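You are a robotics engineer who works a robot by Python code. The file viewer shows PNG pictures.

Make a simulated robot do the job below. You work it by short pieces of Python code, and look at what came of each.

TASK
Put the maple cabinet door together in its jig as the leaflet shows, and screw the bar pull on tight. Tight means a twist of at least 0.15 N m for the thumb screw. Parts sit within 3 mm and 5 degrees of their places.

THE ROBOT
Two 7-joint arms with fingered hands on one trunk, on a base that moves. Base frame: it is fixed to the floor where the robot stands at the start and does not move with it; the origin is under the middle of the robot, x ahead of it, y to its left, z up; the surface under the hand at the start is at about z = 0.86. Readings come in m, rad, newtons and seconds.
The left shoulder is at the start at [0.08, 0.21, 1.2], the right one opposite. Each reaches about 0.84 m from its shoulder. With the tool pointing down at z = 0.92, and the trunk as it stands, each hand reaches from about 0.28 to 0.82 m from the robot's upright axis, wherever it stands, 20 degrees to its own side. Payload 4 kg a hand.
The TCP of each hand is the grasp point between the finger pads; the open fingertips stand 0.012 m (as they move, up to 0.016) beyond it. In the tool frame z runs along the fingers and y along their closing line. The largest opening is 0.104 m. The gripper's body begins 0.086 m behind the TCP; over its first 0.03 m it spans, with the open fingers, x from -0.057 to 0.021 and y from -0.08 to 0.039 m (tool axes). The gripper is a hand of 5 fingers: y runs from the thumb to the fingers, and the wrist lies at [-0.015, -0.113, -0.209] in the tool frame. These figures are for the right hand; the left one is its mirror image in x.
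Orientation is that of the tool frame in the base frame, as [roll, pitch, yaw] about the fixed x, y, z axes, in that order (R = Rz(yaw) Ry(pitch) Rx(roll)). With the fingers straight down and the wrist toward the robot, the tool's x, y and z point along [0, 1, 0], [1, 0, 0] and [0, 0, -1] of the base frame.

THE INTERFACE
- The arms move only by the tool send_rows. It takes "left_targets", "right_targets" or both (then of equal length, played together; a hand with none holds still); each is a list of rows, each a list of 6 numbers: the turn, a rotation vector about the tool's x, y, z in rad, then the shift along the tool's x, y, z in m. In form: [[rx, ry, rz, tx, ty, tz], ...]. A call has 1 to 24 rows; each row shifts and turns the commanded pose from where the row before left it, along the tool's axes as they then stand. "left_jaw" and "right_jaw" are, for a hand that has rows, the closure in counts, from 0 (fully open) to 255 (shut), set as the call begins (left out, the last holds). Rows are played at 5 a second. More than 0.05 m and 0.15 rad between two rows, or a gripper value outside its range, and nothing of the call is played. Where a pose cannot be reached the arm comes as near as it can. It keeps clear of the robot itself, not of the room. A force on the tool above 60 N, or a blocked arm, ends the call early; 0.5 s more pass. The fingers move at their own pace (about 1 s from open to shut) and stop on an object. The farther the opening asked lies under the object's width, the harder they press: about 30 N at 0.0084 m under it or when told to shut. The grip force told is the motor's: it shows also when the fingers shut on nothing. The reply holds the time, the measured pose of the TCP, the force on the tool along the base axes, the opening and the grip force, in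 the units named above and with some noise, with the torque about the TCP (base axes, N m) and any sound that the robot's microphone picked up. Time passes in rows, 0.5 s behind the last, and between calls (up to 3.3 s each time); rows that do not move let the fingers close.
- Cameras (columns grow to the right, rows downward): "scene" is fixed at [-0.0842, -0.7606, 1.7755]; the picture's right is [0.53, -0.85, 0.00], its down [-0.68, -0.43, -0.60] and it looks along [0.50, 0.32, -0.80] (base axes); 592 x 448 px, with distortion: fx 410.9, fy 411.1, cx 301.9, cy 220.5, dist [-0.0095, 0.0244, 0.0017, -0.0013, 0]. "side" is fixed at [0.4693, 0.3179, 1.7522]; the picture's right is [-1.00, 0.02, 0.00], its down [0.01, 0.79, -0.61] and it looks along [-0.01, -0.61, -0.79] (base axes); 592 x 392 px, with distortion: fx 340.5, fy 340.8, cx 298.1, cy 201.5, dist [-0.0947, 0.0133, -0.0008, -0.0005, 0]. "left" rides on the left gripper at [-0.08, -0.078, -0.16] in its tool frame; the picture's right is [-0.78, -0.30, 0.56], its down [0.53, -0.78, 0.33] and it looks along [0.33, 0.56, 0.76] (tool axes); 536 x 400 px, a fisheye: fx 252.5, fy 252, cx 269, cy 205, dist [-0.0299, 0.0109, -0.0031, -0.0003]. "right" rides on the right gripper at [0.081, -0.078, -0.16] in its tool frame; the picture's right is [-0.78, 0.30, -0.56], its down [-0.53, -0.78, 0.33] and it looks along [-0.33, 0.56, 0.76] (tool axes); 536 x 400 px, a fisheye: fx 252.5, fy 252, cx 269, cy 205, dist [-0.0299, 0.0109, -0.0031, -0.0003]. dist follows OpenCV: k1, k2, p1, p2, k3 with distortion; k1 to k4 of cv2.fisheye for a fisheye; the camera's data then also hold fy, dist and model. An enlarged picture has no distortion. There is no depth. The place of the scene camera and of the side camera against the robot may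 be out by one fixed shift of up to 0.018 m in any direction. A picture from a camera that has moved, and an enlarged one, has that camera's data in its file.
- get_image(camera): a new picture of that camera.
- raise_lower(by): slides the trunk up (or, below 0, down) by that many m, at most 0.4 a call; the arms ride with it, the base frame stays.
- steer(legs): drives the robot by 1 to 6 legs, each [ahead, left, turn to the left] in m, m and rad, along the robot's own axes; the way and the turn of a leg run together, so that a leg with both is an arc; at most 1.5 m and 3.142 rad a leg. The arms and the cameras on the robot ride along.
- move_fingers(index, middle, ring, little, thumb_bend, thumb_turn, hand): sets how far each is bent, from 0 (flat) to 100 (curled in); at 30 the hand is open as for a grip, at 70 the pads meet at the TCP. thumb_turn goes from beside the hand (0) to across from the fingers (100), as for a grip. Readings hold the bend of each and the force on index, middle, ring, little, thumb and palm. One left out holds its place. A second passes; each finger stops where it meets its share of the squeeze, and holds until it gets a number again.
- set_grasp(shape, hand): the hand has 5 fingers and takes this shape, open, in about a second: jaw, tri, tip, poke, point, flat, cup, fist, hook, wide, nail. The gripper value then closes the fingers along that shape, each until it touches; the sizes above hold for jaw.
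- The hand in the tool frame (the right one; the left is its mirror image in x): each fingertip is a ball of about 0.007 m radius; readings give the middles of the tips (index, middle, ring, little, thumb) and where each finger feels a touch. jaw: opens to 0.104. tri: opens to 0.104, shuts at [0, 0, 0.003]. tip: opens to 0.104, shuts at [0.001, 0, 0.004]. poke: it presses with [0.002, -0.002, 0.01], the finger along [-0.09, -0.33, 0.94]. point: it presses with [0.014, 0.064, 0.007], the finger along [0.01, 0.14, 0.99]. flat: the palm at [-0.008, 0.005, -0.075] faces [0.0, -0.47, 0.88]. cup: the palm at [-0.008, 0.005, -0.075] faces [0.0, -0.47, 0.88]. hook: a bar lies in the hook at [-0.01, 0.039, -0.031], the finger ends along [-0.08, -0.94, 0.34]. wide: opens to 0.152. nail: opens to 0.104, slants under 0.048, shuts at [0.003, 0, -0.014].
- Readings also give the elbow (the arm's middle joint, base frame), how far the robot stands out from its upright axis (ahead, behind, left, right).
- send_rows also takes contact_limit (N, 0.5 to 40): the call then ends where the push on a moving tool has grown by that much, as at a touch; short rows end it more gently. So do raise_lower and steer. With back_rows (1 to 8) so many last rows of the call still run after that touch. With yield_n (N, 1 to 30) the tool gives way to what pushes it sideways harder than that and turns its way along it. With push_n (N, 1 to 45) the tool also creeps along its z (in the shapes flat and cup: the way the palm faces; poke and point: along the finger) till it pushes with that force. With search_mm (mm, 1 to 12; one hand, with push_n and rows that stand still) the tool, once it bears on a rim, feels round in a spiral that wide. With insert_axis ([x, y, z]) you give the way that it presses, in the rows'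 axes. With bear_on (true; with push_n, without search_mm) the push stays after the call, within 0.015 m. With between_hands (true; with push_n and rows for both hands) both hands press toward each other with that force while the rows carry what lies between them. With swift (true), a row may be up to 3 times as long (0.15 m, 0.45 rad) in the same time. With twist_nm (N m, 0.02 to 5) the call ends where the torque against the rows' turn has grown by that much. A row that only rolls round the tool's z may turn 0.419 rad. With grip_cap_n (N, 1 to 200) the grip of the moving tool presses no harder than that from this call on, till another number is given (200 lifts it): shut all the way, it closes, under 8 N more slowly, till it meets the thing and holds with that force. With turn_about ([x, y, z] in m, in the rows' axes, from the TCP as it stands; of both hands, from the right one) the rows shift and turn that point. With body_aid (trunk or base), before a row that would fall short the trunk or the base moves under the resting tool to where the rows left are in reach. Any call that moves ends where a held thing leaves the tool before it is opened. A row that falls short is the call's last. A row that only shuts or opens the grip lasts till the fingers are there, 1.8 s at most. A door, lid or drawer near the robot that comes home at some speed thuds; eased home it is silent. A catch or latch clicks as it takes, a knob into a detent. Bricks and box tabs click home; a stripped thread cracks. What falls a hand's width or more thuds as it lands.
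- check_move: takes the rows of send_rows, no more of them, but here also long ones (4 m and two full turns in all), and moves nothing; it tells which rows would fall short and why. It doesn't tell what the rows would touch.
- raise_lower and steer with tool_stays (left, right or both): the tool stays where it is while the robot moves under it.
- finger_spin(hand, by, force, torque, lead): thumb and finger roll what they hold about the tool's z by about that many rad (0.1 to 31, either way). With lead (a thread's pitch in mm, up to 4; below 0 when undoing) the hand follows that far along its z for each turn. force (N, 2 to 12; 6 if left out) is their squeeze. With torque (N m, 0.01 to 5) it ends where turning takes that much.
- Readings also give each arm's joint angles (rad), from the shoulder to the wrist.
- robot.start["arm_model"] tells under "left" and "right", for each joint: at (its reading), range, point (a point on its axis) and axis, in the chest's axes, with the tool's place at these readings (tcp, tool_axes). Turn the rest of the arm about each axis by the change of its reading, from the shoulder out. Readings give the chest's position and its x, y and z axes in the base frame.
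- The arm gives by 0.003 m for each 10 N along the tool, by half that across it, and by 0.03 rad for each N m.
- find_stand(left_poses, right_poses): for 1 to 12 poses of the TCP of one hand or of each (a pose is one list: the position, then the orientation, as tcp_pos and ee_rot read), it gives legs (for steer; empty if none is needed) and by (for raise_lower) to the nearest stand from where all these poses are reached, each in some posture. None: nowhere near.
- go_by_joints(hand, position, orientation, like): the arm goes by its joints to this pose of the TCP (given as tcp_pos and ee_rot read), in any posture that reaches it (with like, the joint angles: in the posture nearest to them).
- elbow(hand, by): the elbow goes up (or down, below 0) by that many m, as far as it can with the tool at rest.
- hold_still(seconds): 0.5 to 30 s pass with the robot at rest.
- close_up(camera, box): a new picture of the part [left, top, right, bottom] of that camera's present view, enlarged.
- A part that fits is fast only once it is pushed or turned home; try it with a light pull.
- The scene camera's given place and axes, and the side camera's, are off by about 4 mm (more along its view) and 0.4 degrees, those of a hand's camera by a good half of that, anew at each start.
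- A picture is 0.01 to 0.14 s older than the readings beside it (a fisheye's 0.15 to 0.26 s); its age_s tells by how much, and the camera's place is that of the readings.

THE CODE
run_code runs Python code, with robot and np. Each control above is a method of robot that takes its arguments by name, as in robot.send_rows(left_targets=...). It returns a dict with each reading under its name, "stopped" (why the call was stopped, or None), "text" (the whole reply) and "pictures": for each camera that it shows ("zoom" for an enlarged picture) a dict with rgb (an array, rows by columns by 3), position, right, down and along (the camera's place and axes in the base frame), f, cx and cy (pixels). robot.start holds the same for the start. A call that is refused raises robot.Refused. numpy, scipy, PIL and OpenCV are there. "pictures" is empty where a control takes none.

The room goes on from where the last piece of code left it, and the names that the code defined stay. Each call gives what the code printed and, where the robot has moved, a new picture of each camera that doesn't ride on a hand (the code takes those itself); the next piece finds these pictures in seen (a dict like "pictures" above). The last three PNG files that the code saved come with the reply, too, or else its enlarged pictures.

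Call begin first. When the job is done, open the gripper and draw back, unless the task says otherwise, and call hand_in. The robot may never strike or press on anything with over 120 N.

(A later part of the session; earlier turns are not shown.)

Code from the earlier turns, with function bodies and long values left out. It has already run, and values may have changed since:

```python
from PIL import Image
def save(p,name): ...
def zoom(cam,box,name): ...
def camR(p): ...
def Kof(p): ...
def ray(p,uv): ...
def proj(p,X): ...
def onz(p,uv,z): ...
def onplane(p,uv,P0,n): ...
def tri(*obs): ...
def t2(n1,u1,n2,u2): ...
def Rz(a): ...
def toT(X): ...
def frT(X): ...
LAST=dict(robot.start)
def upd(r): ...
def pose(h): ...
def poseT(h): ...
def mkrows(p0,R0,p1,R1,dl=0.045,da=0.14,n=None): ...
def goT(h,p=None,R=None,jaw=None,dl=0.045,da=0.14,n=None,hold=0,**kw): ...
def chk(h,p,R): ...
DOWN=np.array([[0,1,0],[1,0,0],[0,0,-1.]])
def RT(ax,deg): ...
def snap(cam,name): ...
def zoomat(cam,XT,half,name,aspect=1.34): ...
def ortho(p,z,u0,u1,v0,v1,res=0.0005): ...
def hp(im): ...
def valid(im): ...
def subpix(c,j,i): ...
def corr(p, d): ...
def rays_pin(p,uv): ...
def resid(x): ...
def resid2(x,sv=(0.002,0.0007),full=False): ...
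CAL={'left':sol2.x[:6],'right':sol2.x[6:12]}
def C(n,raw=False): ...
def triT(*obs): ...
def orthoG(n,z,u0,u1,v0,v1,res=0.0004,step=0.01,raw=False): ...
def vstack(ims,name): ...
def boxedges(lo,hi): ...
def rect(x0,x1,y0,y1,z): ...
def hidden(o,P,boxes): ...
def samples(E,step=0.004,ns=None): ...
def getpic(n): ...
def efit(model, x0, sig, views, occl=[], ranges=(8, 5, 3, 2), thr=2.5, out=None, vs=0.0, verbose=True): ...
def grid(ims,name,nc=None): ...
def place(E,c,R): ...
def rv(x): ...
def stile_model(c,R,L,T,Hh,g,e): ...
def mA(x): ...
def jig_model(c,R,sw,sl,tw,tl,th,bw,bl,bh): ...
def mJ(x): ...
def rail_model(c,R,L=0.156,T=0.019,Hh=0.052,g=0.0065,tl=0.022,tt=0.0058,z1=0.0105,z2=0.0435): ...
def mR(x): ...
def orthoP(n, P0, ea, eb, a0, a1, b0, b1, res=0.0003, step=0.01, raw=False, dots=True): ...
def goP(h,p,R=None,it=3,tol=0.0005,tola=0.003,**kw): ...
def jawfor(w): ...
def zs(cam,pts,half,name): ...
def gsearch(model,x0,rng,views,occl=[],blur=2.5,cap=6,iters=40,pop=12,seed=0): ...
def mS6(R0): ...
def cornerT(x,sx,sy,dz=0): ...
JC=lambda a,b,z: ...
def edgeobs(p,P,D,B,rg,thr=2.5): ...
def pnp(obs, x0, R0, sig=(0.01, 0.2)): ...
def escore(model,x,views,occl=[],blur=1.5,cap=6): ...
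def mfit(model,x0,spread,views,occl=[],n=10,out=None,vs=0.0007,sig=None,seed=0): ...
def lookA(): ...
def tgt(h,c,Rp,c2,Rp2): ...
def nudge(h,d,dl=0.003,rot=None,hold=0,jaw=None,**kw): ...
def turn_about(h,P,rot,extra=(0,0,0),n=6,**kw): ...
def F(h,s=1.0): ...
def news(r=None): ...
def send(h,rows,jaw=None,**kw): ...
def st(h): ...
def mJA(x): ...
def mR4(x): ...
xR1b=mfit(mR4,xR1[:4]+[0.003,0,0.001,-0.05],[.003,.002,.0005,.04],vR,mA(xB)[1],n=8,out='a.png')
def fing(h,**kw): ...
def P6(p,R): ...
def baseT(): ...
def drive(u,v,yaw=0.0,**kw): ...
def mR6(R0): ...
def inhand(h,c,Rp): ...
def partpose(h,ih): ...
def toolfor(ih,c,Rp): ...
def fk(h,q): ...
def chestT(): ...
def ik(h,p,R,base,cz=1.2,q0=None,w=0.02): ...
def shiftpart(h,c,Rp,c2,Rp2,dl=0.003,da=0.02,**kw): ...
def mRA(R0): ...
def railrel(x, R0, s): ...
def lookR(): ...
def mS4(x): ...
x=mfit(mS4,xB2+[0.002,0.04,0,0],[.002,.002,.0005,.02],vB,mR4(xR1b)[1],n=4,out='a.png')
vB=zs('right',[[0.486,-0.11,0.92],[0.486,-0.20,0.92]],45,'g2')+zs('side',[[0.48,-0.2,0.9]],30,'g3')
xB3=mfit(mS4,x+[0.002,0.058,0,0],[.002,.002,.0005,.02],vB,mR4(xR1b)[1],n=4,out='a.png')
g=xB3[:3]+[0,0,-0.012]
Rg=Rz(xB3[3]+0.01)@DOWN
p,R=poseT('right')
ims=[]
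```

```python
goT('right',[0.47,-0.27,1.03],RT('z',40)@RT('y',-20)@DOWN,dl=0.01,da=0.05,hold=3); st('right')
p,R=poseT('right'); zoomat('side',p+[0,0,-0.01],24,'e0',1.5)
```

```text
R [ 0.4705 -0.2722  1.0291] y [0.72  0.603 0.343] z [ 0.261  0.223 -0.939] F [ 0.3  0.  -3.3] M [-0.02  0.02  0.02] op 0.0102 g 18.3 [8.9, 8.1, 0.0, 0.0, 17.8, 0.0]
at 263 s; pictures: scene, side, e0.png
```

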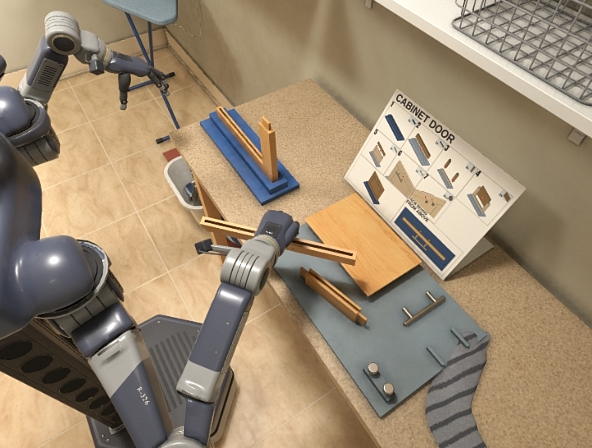

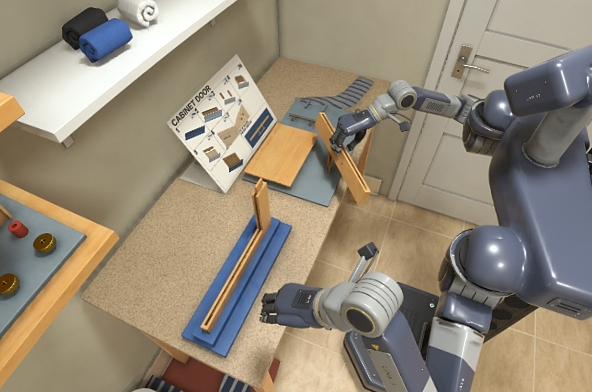

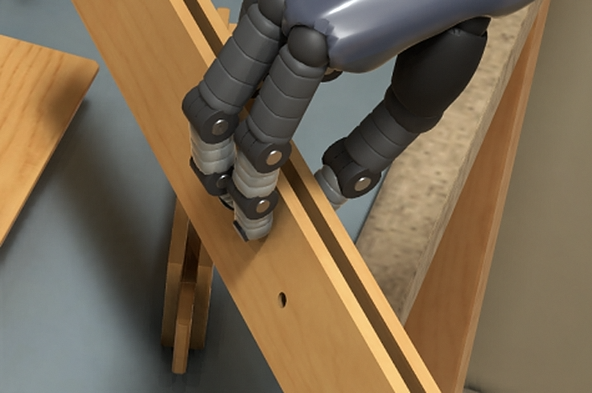

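```python
ph=np.array([0.47,-0.15,1.15]); Rhr=RT('x',90)@DOWN; Rhl=RT('x',-90)@DOWN
b=baseT()
print(ik('right',ph,Rhr,b)[:3]); print(ik('left',ph+[0,0.028,0],Rhl,b)[:3])
goT('right',[0.47,-0.24,1.12],DOWN,dl=0.01,da=0.05); st('right')
print(chk('right',ph,Rhr)['text'])
r=upd(robot.set_grasp(shape='tri',hand='left'))
print(chk('left',ph+[0,0.12,0],Rhl)['text'])
```

```text
(array([ 0.9486,  0.4276, -0.8746,  2.0585,  1.3853, -0.9859,  0.9191]), np.float64(0.00035436534980572804), np.float64(0.5071573282786388))
(array([ 0.565 ,  0.3866, -0.7763,  2.0709,  1.0401, -0.873 ,  1.0981]), np.float64(4.3634401842372836e-05), np.float64(0.49468189260273787))
R [ 0.4687 -0.2384  1.1195] y [ 1.     0.004 -0.005] z [-0.005  0.003 -1.   ] F [ 1.  -0.3 -2.1] M [-0.01 -0.02  0.  ] op 0.0102 g 18.4 [8.7, 8.6, 0.1, 0.1, 17.1, 0.0] 
every row is in reach
right fingertips at the last pose, as now bent (base frame): [[0.378, -0.331, 1.161], [0.379, -0.333, 1.141], [0.335, -0.389, 1.126], [0.331, -0.394, 1.114], [0.353, -0.322, 1.15]]
every row is in reach
left fingertips at the last pose, as now bent (base frame): [[0.467, -0.25, 1.158], [0.468, -0.251, 1.141], [0.431, -0.172, 1.125], [0.431, -0.167, 1.114], [0.361, -0.2, 1.15]]
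at 268 s; pictures: scene, side
```

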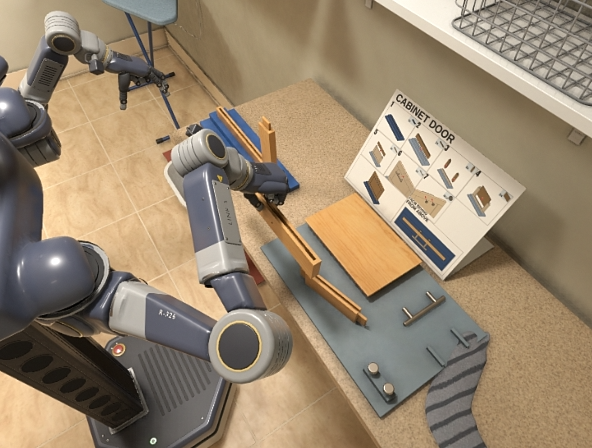

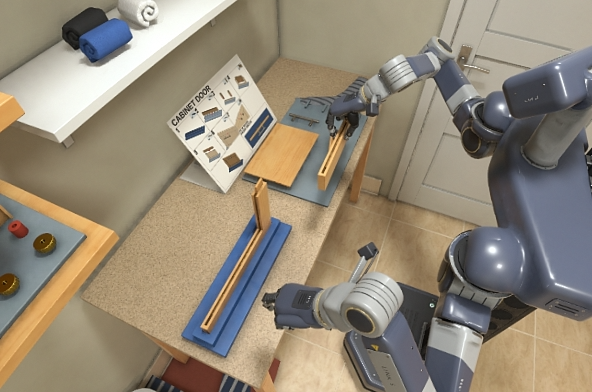

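```python
goT('right',ph,Rhr,dl=0.01,da=0.05,hold=3); st('right'); print(toT(LAST['right_elbow']))
goT('left',[0.43,0.10,1.15],Rhl,jaw=140,dl=0.03,da=0.1); goT('left',ph+[0,0.09,0],Rhl,dl=0.02,hold=2); st('left')
p,R=poseT('right'); Rs=R@DOWN.T; c=p+Rs@np.array([0,0,0.0135])
vB=zs('right',[c+[0,0.02,0.15],c+[0,0.02,0.06]],50,'g2')+zs('left',[c+[0,0.03,0.15],c+[0,0.03,0.03]],45,'g5')+zs('scene',[c+[0,0.03,-0.1]],40,'g3')+zs('side',[c+[0,0.03,0.05]],55,'g4')
x=gsearch(mS6(Rs),np.r_[c,0,0,0],[.004,.004,.006,.08,.08,.08],vB,blur=4,iters=40)
x=mfit(mS6(Rs),x,[.002]*3+[.02]*3,vB,n=6,out='a.png')
```

```text
R [ 0.4683 -0.1494  1.1488] y [ 1.    -0.003  0.004] z [0.003 1.    0.003] F [ 0.3  0.3 -2.5] M [-0.05  0.01  0.01] op 0.0112 g 17.6 [11.0, 8.4, 0.0, 0.0, 19.5, 0.0] 
[ 0.1422 -0.449   0.9359]
L [ 0.4703 -0.0616  1.1488] y [ 1.    -0.001  0.005] z [-0.001 -1.    -0.005] F [-0.3  0.6  0. ] M [-0.    0.03  0.02] op 0.047 g 0.0 [0.0, 0.0, 0.0, 0.0, 0.0, 0.0] 
search 330.2 [ 0.4696 -0.161   1.152  -0.0536 -0.0125  0.0395]
scores [367, 274, 366, 367, 363, 364]
n 405 med px 0.25 x [ 0.4691 -0.1631  1.1519 -0.0623 -0.0089  0.0378] ('shifts', array([-0.8, -0.9, -1. , -0.7, -0.7,  0. , -0.6,  0.4,  0.2,  0.4,  0.3, -0. , -0.1,  0.5,  0.2,  1.7,  0.2,  0.6]))
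at 282 s; pictures: scene, side, g3_0.png, g4_0.png, a.png
```

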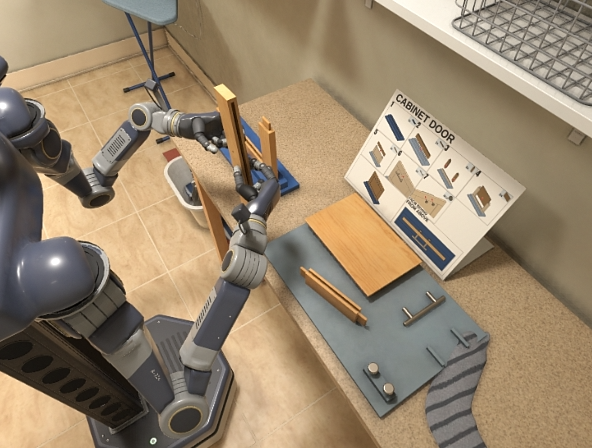

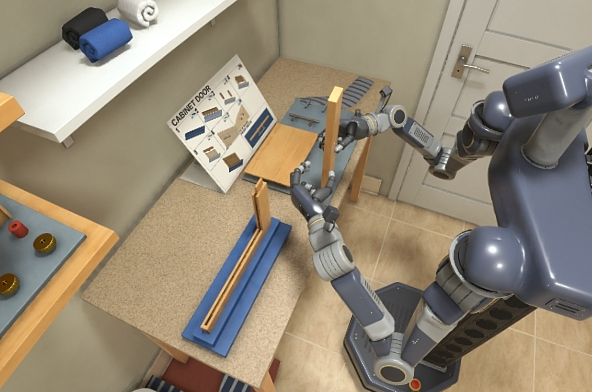

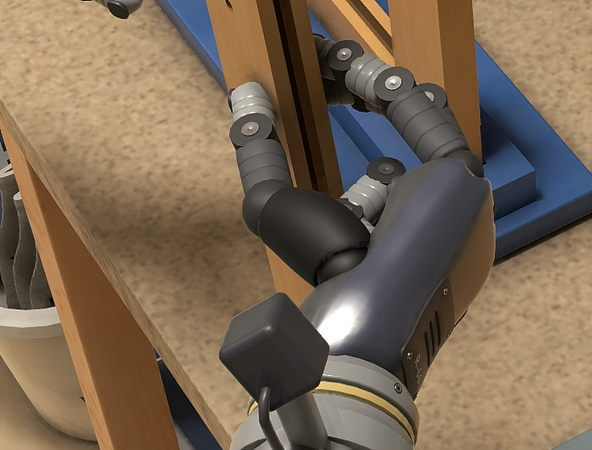

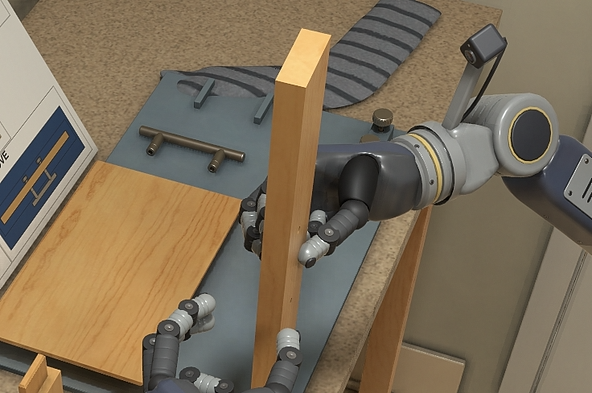

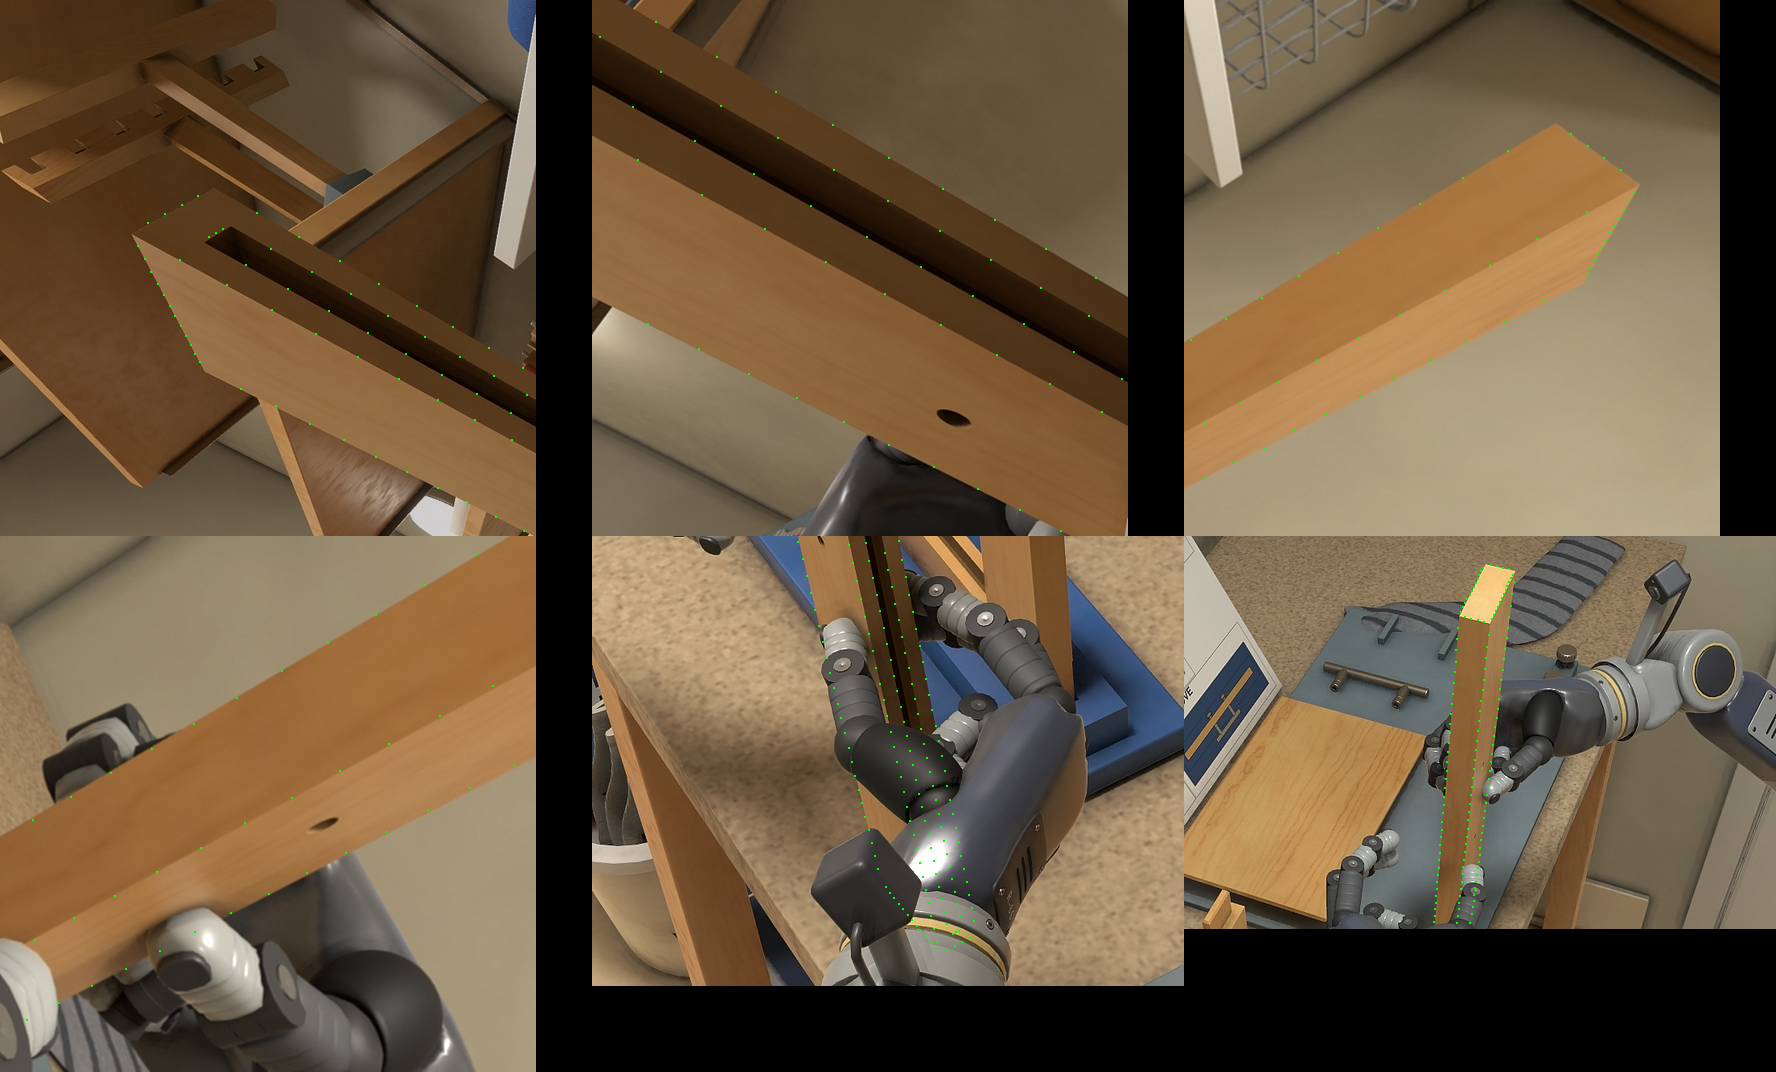

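```python
RsB=rv(x[3:6])@Rs; cB=x[:3]
Rl=np.stack([-RsB[:,1],RsB[:,0],RsB[:,2]],1); pl=cB+RsB@np.array([0.001,0,-0.0517+0.0115])
print(pl,Rl,chk('left',pl,Rl)['text'])
goT('left',pl-Rl[:,2]*0.03,Rl,dl=0.01); st('left')
goT('left',pl,Rl,dl=0.005,contact_limit=3); st('left'); st('right')
zoomat('side',pl,22,'e0',1.4); zoomat('scene',pl,25,'e1',1.3); zoomat('left',pl,45,'e2',1.0); grid(['e0','e1','e2'],'a.png')
```

```text
[ 0.4687 -0.123   1.1494] [[ 0.0118  0.9993  0.0352]
 [-0.0599  0.0358 -0.9976]
 [-0.9981  0.0096  0.0603]] every row is in reach
left fingertips at the last pose, as now bent (base frame): [[0.402, -0.321, 1.159], [0.402, -0.322, 1.141], [0.39, -0.254, 1.121], [0.391, -0.249, 1.11], [0.346, -0.297, 1.15]]
L [ 0.4662 -0.0933  1.1476] y [1.    0.031 0.004] z [ 0.03  -0.997  0.065] F [ 0.7  0.8 -0.5] M [-0.01  0.    0.  ] op 0.047 g 0.1 [0.0, 0.0, 0.1, 0.0, 0.0, 0.0] 
L [ 0.4708 -0.1254  1.1486] y [0.999 0.04  0.019] z [ 0.039 -0.997  0.061] F [-0.  -0.4 -0.1] M [-0.02  0.01  0.01] op 0.047 g 0.0 [0.0, 0.1, 0.1, 0.0, 0.1, 0.0] 
R [ 0.4695 -0.1499  1.1497] y [ 1.    -0.001  0.004] z [0.001 1.    0.003] F [-0.4  0.1 -2.5] M [-0.04  0.04  0.02] op 0.0101 g 17.8 [10.1, 7.7, 0.1, 0.0, 17.7, 0.1]
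at 285 s; pictures: scene, side, e1.png, e2.png, a.png
```

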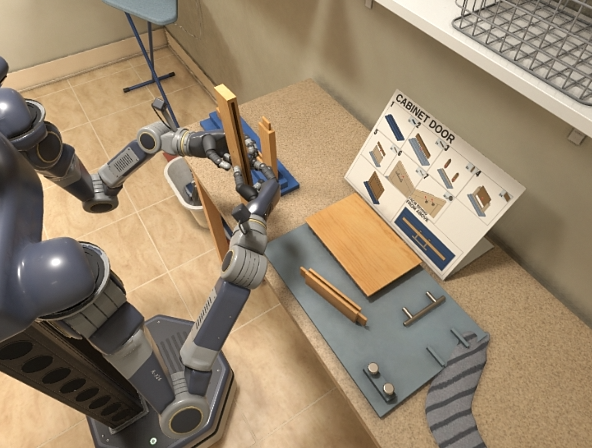

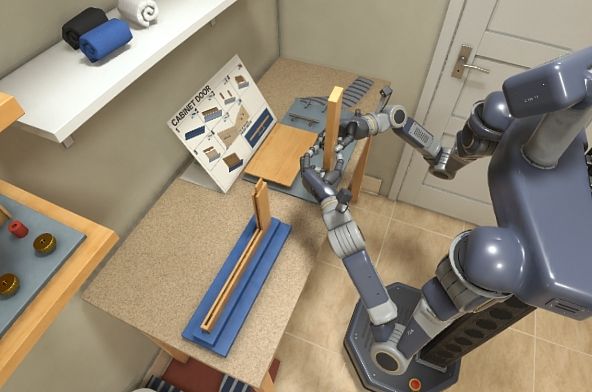

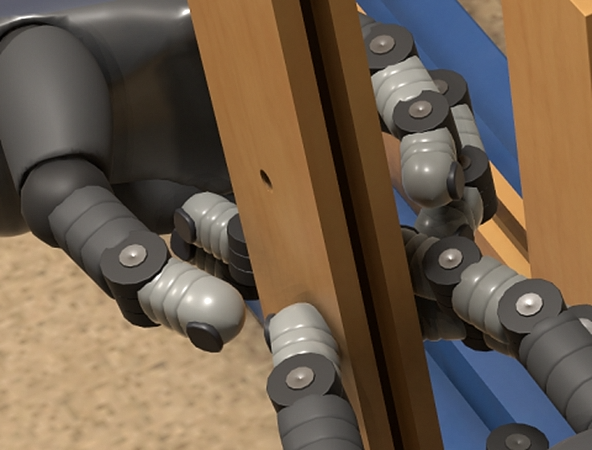

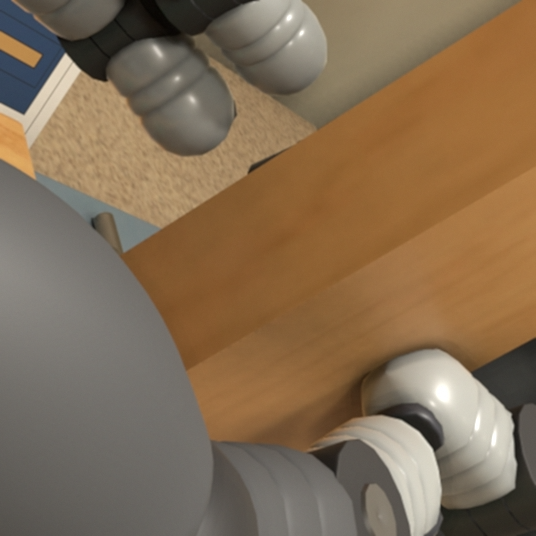

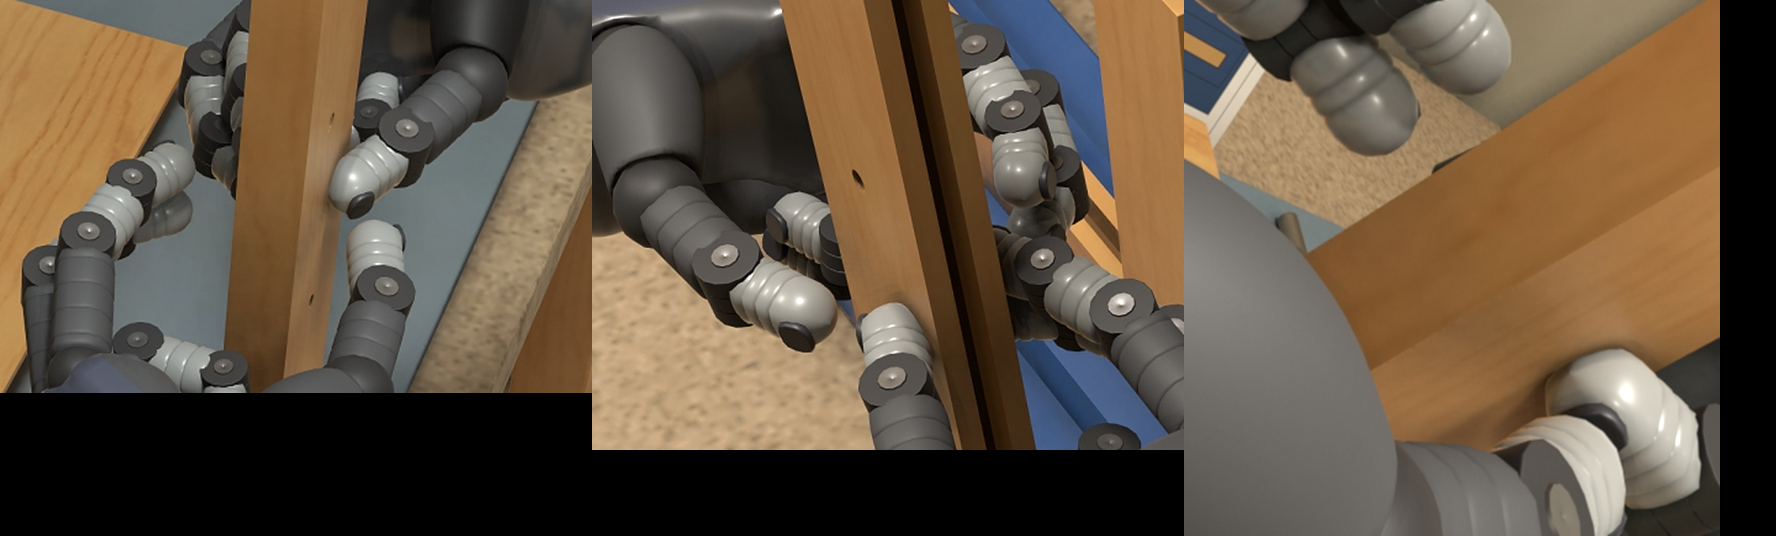

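```python
nudge('left',[-0.0015,0.0025,0])
send('left',[[0.]*6]*2,jaw=195,grip_cap_n=16); st('left')
send('left',[[0.]*6]*4,jaw=255,grip_cap_n=16); st('left'); st('right'); print(LAST['left_fingertips'],LAST.get('left_touch'))
zoomat('side',pl,22,'e0',1.4); zoomat('scene',pl,25,'e1',1.3); zoomat('left',pl,45,'e2',1.0); grid(['e0','e1','e2'],'a.png')
```

```text
L [ 0.4701 -0.122   1.1491] y [0.999 0.04  0.019] z [ 0.039 -0.997  0.061] F [-0.6  0.1 -0.4] M [0.03 0.   0.01] op 0.0229 g 0.1 [0.0, 0.1, 0.1, 0.0, 0.0, 0.0] 
L [ 0.4696 -0.1218  1.1493] y [0.999 0.039 0.017] z [ 0.038 -0.997  0.061] F [ 0.6 -1.3  0. ] M [-0.01  0.03  0.05] op 0.0112 g 16.3 [9.2, 7.5, 0.1, 0.1, 16.4, 0.0] 
R [ 0.4694 -0.1495  1.1497] y [ 1.    -0.001  0.004] z [0.001 1.    0.003] F [ 0.4  1.2 -2.4] M [-0.02  0.   -0.04] op 0.0102 g 18.6 [10.6, 7.0, 0.0, 0.1, 18.2, 0.0] 
[[-0.0094, 0.0107, 0.0043], [0.0086, 0.0116, 0.0038], [0.0249, -0.0071, -0.0621], [0.0367, -0.007, -0.0683], [-0.0009, -0.0173, 0.0022]] [[-0.0093, 0.0066, 0.0038], [0.0096, 0.0074, 0.0034], None, None, [0.0002, -0.0118, 0.0023]]
at 289 s; pictures: scene, side, e1.png, e2.png, a.png
```

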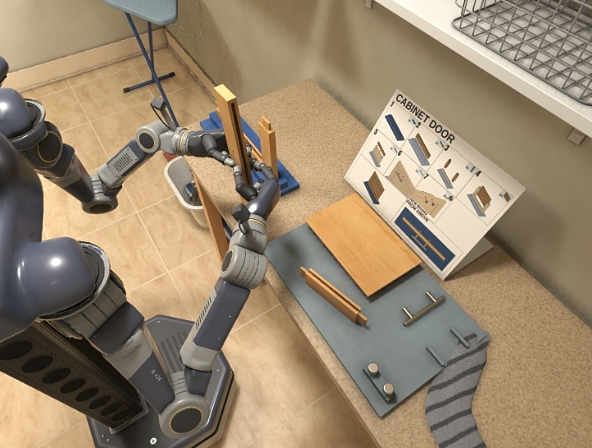

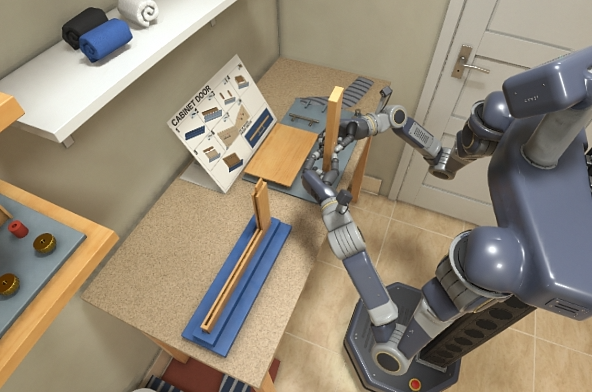

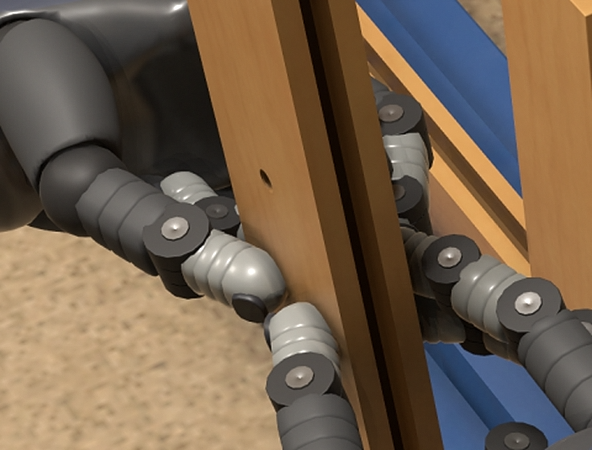

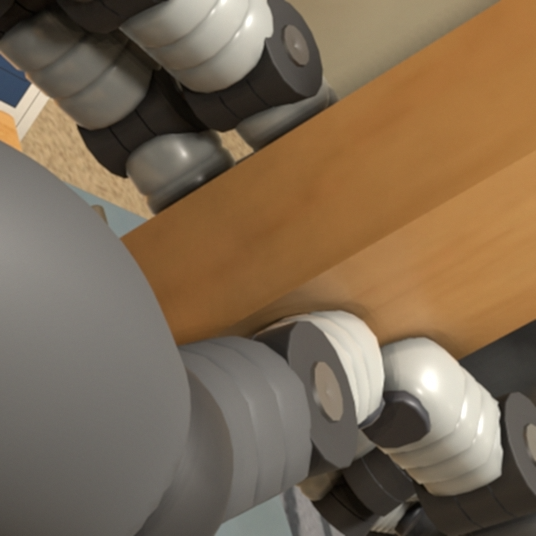

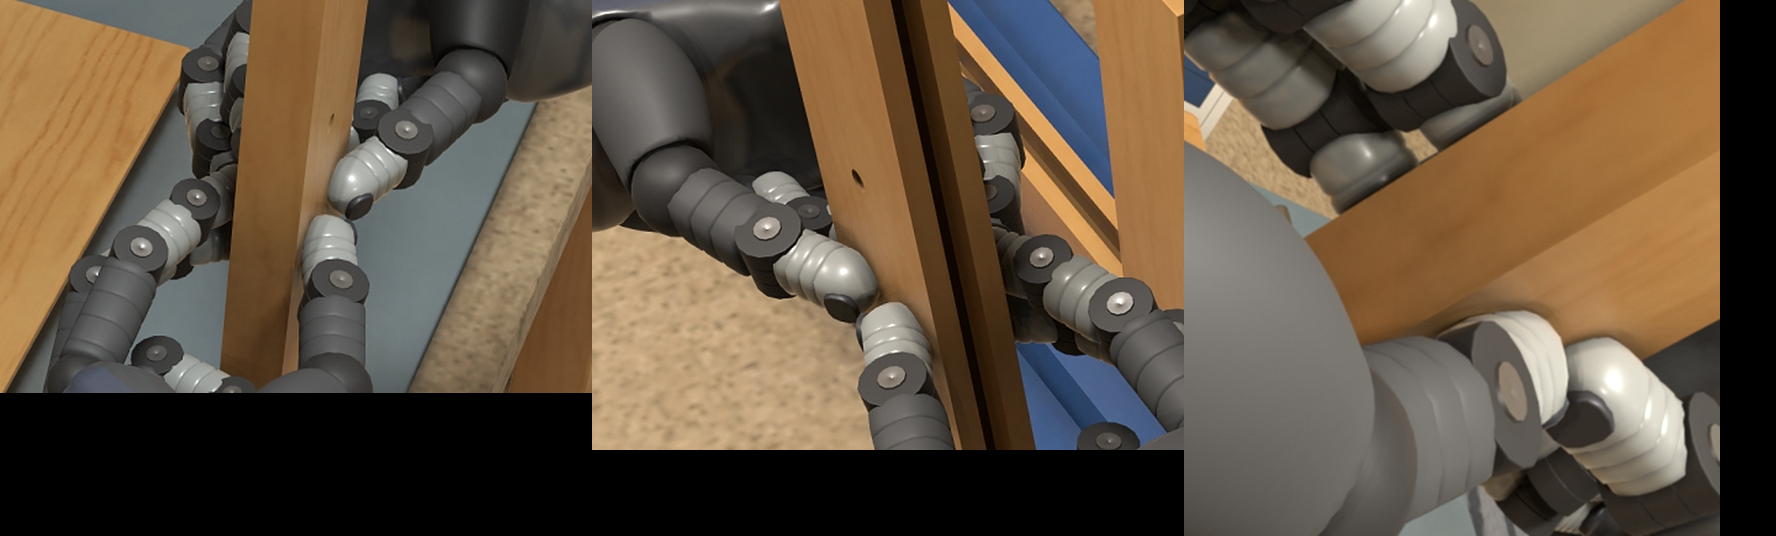

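```python
IHB=inhand('left',cB,RsB)
send('right',[[0.]*6]*2,jaw=185); st('right'); st('left')
send('right',[[0.]*6]*1,jaw=150)
nudge('right',[0,-0.07,0],dl=0.01); st('left')
goT('right',[0.42,-0.48,1.10],DOWN,dl=0.03,da=0.1); st('right')
RB0=RT('x',180)
pt,Rt=toolfor(IHB,[0.46,0.0,1.06],RB0); print(pt,Rt)
goT('left',pt,Rt,dl=0.01,da=0.05,hold=3); st('left')
```

```text
R [ 0.4692 -0.1498  1.1497] y [ 1.    -0.003  0.002] z [0.003 1.    0.002] F [0.3 0.6 0.3] M [0.01 0.04 0.02] op 0.0296 g 0.0 [0.1, 0.0, 0.0, 0.0, 0.1, 0.0] 
L [ 0.4693 -0.1204  1.1488] y [0.999 0.039 0.019] z [ 0.038 -0.997  0.06 ] F [-0.8 -0.2 -0.2] M [ 0.07 -0.    0.02] op 0.0107 g 15.6 [7.9, 8.2, 0.0, 0.0, 16.0, 0.1] 
L [ 0.4693 -0.1207  1.1488] y [0.999 0.039 0.019] z [ 0.038 -0.997  0.06 ] F [-0.2  0.  -0.6] M [ 0.06  0.02 -0.02] op 0.0107 g 16.5 [8.3, 7.4, 0.0, 0.0, 15.9, 0.1] 
R [ 0.4217 -0.4805  1.1016] y [ 1.     0.002 -0.001] z [-0.001 -0.002 -1.   ] F [ 0.6  0.9 -0.3] M [0.   0.02 0.03] op 0.0419 g 0.0 [0.0, 0.0, 0.0, 0.1, 0.0, 0.0] 
[0.462  0.0001 1.1014] [[ 0.0078  1.      0.0029]
 [ 1.     -0.0078 -0.0011]
 [-0.001   0.0029 -1.    ]]
L [0.4611 0.0015 1.1013] y [ 1.    -0.004 -0.005] z [-0.005 -0.002 -1.   ] F [-0.1  0.3  0. ] M [ 0.   -0.01 -0.01] op 0.0099 g 15.2 [8.9, 6.3, 0.0, 0.0, 15.2, 0.1]
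at 306 s; pictures: scene, side
```

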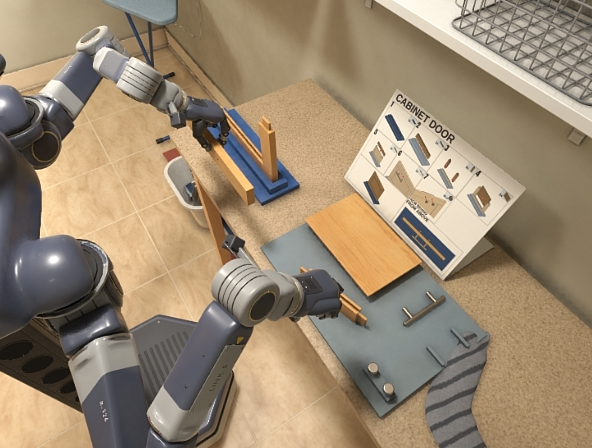

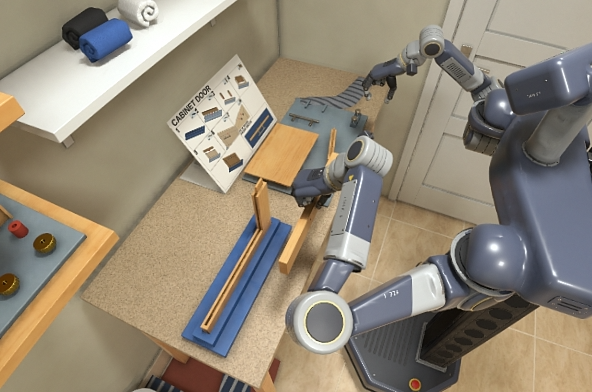

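```python
pt,Rt=toolfor(IHB,[0.482,0.13,0.90],RB0)
goT('left',pt+[-0.01,0,0.08],Rt,dl=0.015); goT('left',pt,Rt,dl=0.01,hold=3); st('left')
c,Rp_=partpose('left',IHB)
vB=zs('left',[c+[0,-0.15,0.03],c+[0,-0.06,0.03]],50,'g5')+zs('scene',[c+[0,-0.1,0.03]],40,'g3')+zs('side',[c+[0,0.0,0.03]],55,'g4')
x=gsearch(mS6(RB0),np.r_[c,0,0,0],[.004,.004,.004,.06,.06,.08],vB,blur=4,iters=30)
x=mfit(mS6(RB0),x,[.002]*3+[.02]*3,vB,n=4,out='a.png')
```

```text
L [0.4841 0.1289 0.9399] y [ 1.    -0.007  0.006] z [ 0.006 -0.    -1.   ] F [ 0.4  0.1 -0.3] M [0.03 0.   0.  ] op 0.0105 g 15.4 [9.5, 6.8, 0.1, 0.0, 16.3, 0.0] 
search 232.6 [ 0.4845  0.1288  0.8949 -0.0528  0.0049 -0.0341]
scores [279, 277, 277, 278]
n 280 med px 0.24 x [ 0.4826  0.13    0.9014 -0.0081  0.013  -0.0249] ('shifts', array([-0.1,  0.3, -0. , -0.1, -0. , -0.3,  0.1,  0.1,  0.2,  0.1, -0.4,  0.4]))
at 311 s; pictures: scene, side, g3_0.png, g4_0.png, a.png
```

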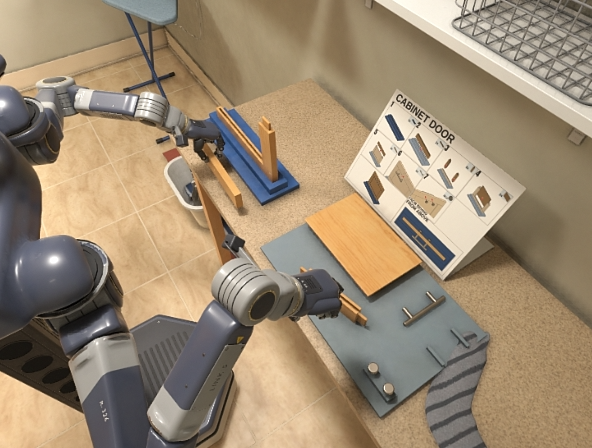

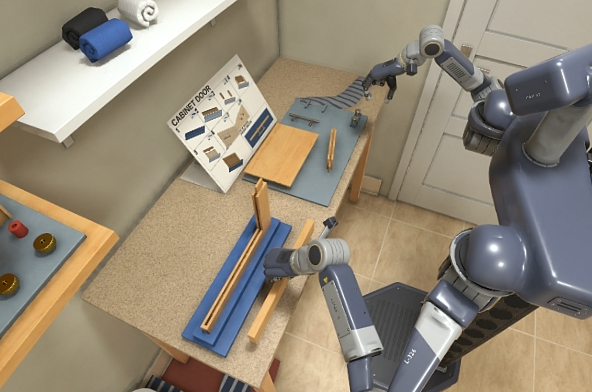

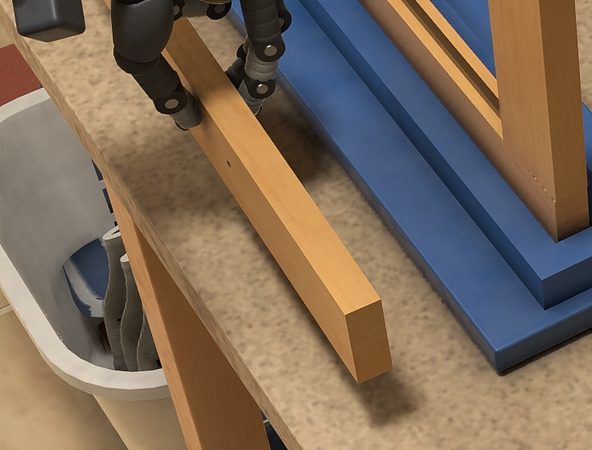

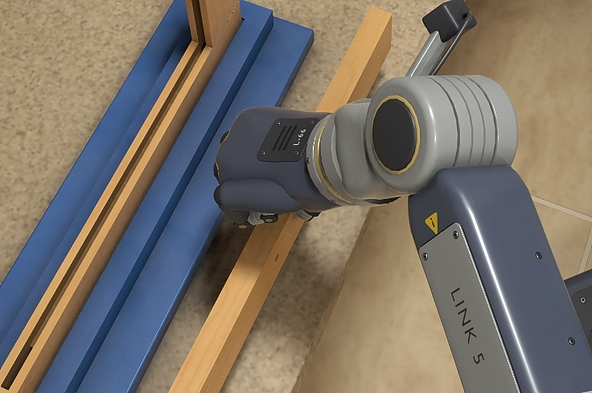

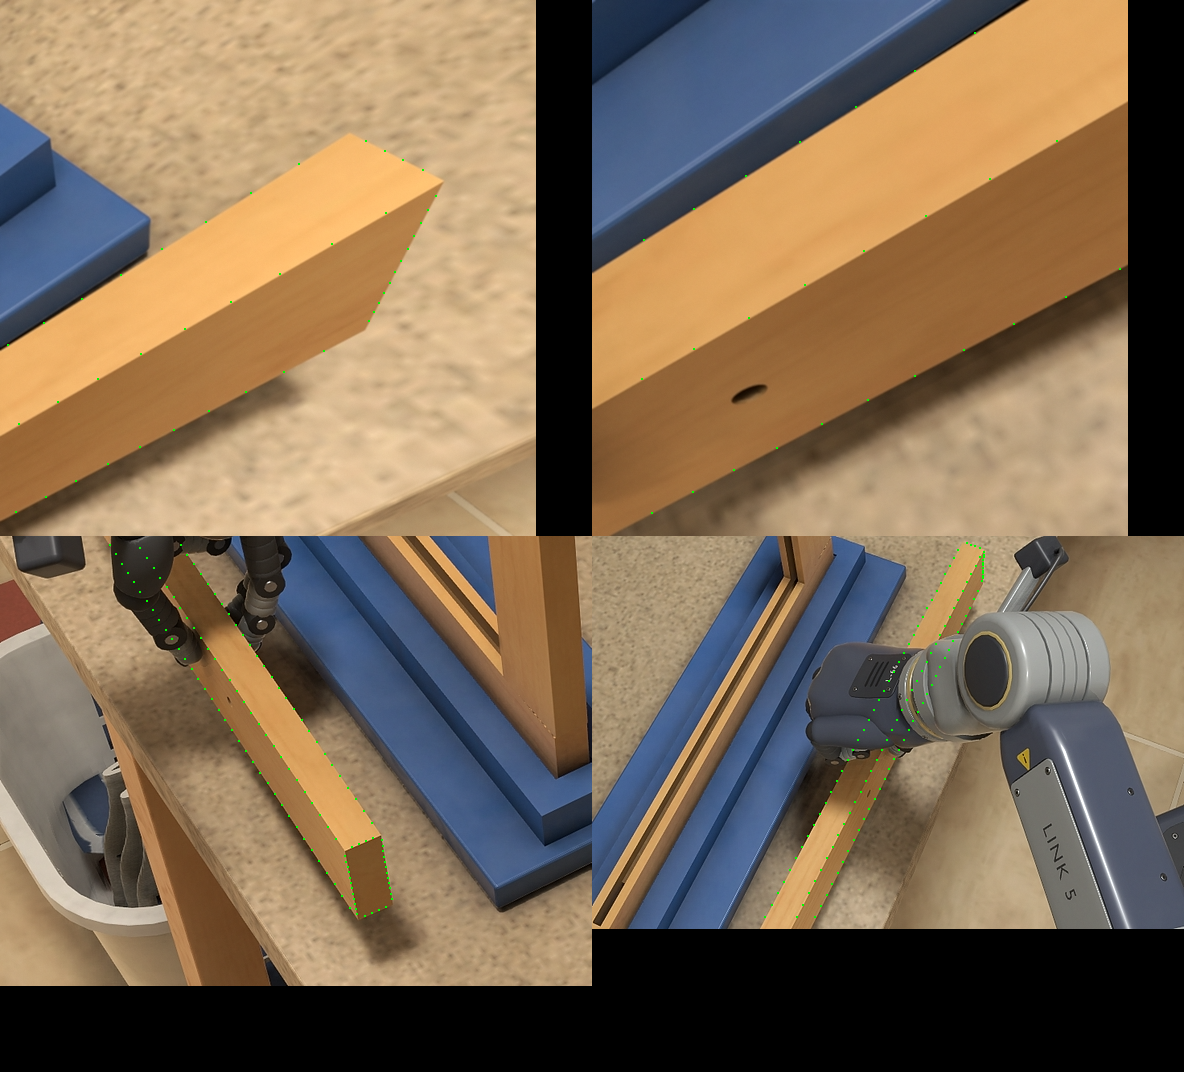

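```python
shiftpart('left',x[:3],rv(x[3:6])@RB0,[0.490,0.13,0.868],RB0,dl=0.005)
nudge('left',[0,0,-0.012],dl=0.001,contact_limit=5); st('left')
send('left',[[0.]*6]*2,jaw=195); send('left',[[0.]*6]*1,jaw=150); st('left')
nudge('left',[0,0,0.06],dl=0.012,hold=1)
c=np.array([0.49,0.13,0.861])
vB=zs('left',[c+[0,-0.15,0.03],c+[0,-0.05,0.03]],40,'g5')+zs('scene',[c+[0,-0.1,0.03]],40,'g3')+zs('side',[c+[0,0.0,0.03]],55,'g4')
xBp=mfit(mS6(RB0),np.r_[c,0,0,0],[.002,.002,.0007,.002,.002,.02],vB,n=5,out='a.png')
```

```text
>> stopped in row 13 (left hand): the force on the tool changed by as much as was asked; the commanded pose now lies on the row's line, as far along as the tool got
L [0.4921 0.1306 0.8997] y [1.    0.017 0.018] z [ 0.017  0.011 -1.   ] F [0.5 2.3 2. ] M [ 0.01 -0.    0.01] op 0.0109 g 15.9 [9.7, 7.7, 0.0, 0.0, 16.3, 0.0] STOP
L [0.4917 0.1275 0.9004] y [1.    0.017 0.018] z [ 0.017  0.011 -1.   ] F [-0.5 -0.  -0.6] M [-0.01  0.   -0.02] op 0.0405 g 0.1 [0.0, 0.1, 0.1, 0.1, 0.0, 0.0] 
scores [275, 275, 273, 274, 273]
n 287 med px 0.22 x [ 0.4897  0.1312  0.8636  0.0055  0.0016 -0.0148] ('shifts', array([ 0.1,  0.8,  0.2,  0.1, -0. ,  0.1, -0. , -0.4, -0.3, -0.2, -0.4,  0.3]))
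at 321 s; pictures: scene, side, g3_0.png, g4_0.png, a.png
```

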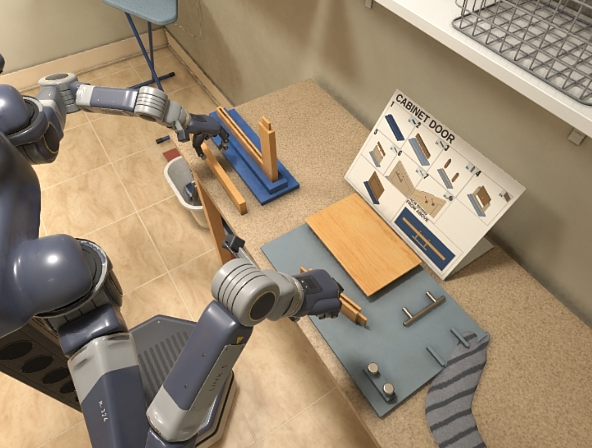

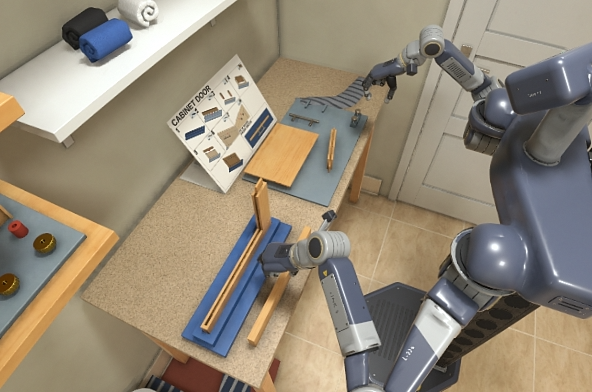

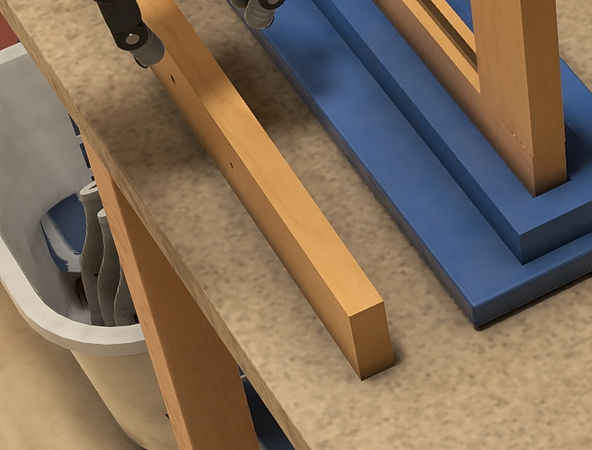

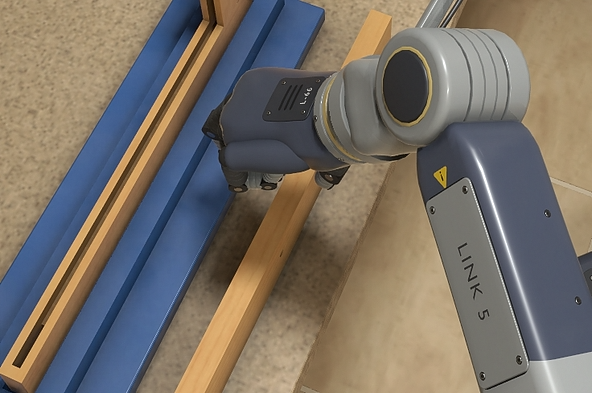

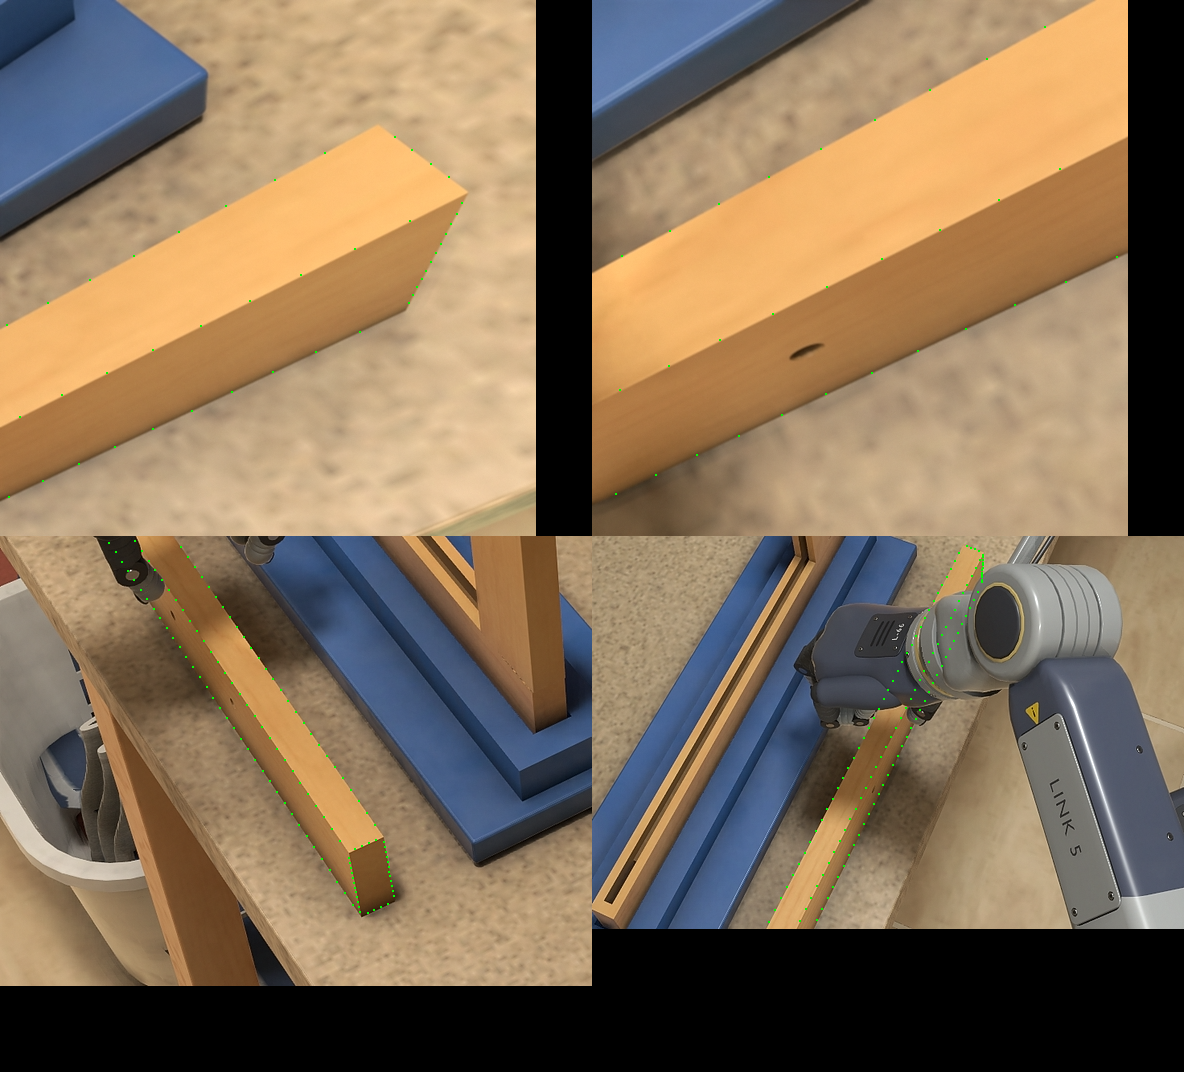

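```python
goT('left',[0.38,0.24,1.08],DOWN,dl=0.03)
goT('right',[0.54,-0.49,1.02],DOWN,hold=1)
sc=corr(robot.get_image(camera='scene')['pictures']['scene'],CAL['scene'])
a_=toT(onz(C('e0') if False else sc,(310,268),0.925)); b_=toT(onz(sc,(363,308),0.925)); print(a_,b_)
vR=zs('right',[[0.52,-0.34,0.92],[0.54,-0.43,0.92]],40,'g2')+zs('side',[[0.53,-0.40,0.9]],25,'g3')
x=gsearch(mR4,[0.533,-0.405,0.9245,0.26],[.015,.012,1e-5,.12],vR,blur=4)
xR1c=mfit(mR4,x,[.002,.002,.0005,.02],vR,n=4,out='a.png')
```

```text
[ 0.5258 -0.3258  0.925 ] [ 0.5692 -0.4775  0.925 ]
search 301.6 [ 0.5375 -0.4032  0.9245  0.2574]
scores [531, 393, 531, 532]
n 491 med px 0.26 x [ 0.5376 -0.4039  0.9255  0.2535] ('shifts', array([ 0.3, -0.3, -1.2,  0.3, -0. , -1. , -0.6,  0.4, -0.4]))
at 325 s; pictures: scene, side, g2_1.png, g3_0.png, a.png
```

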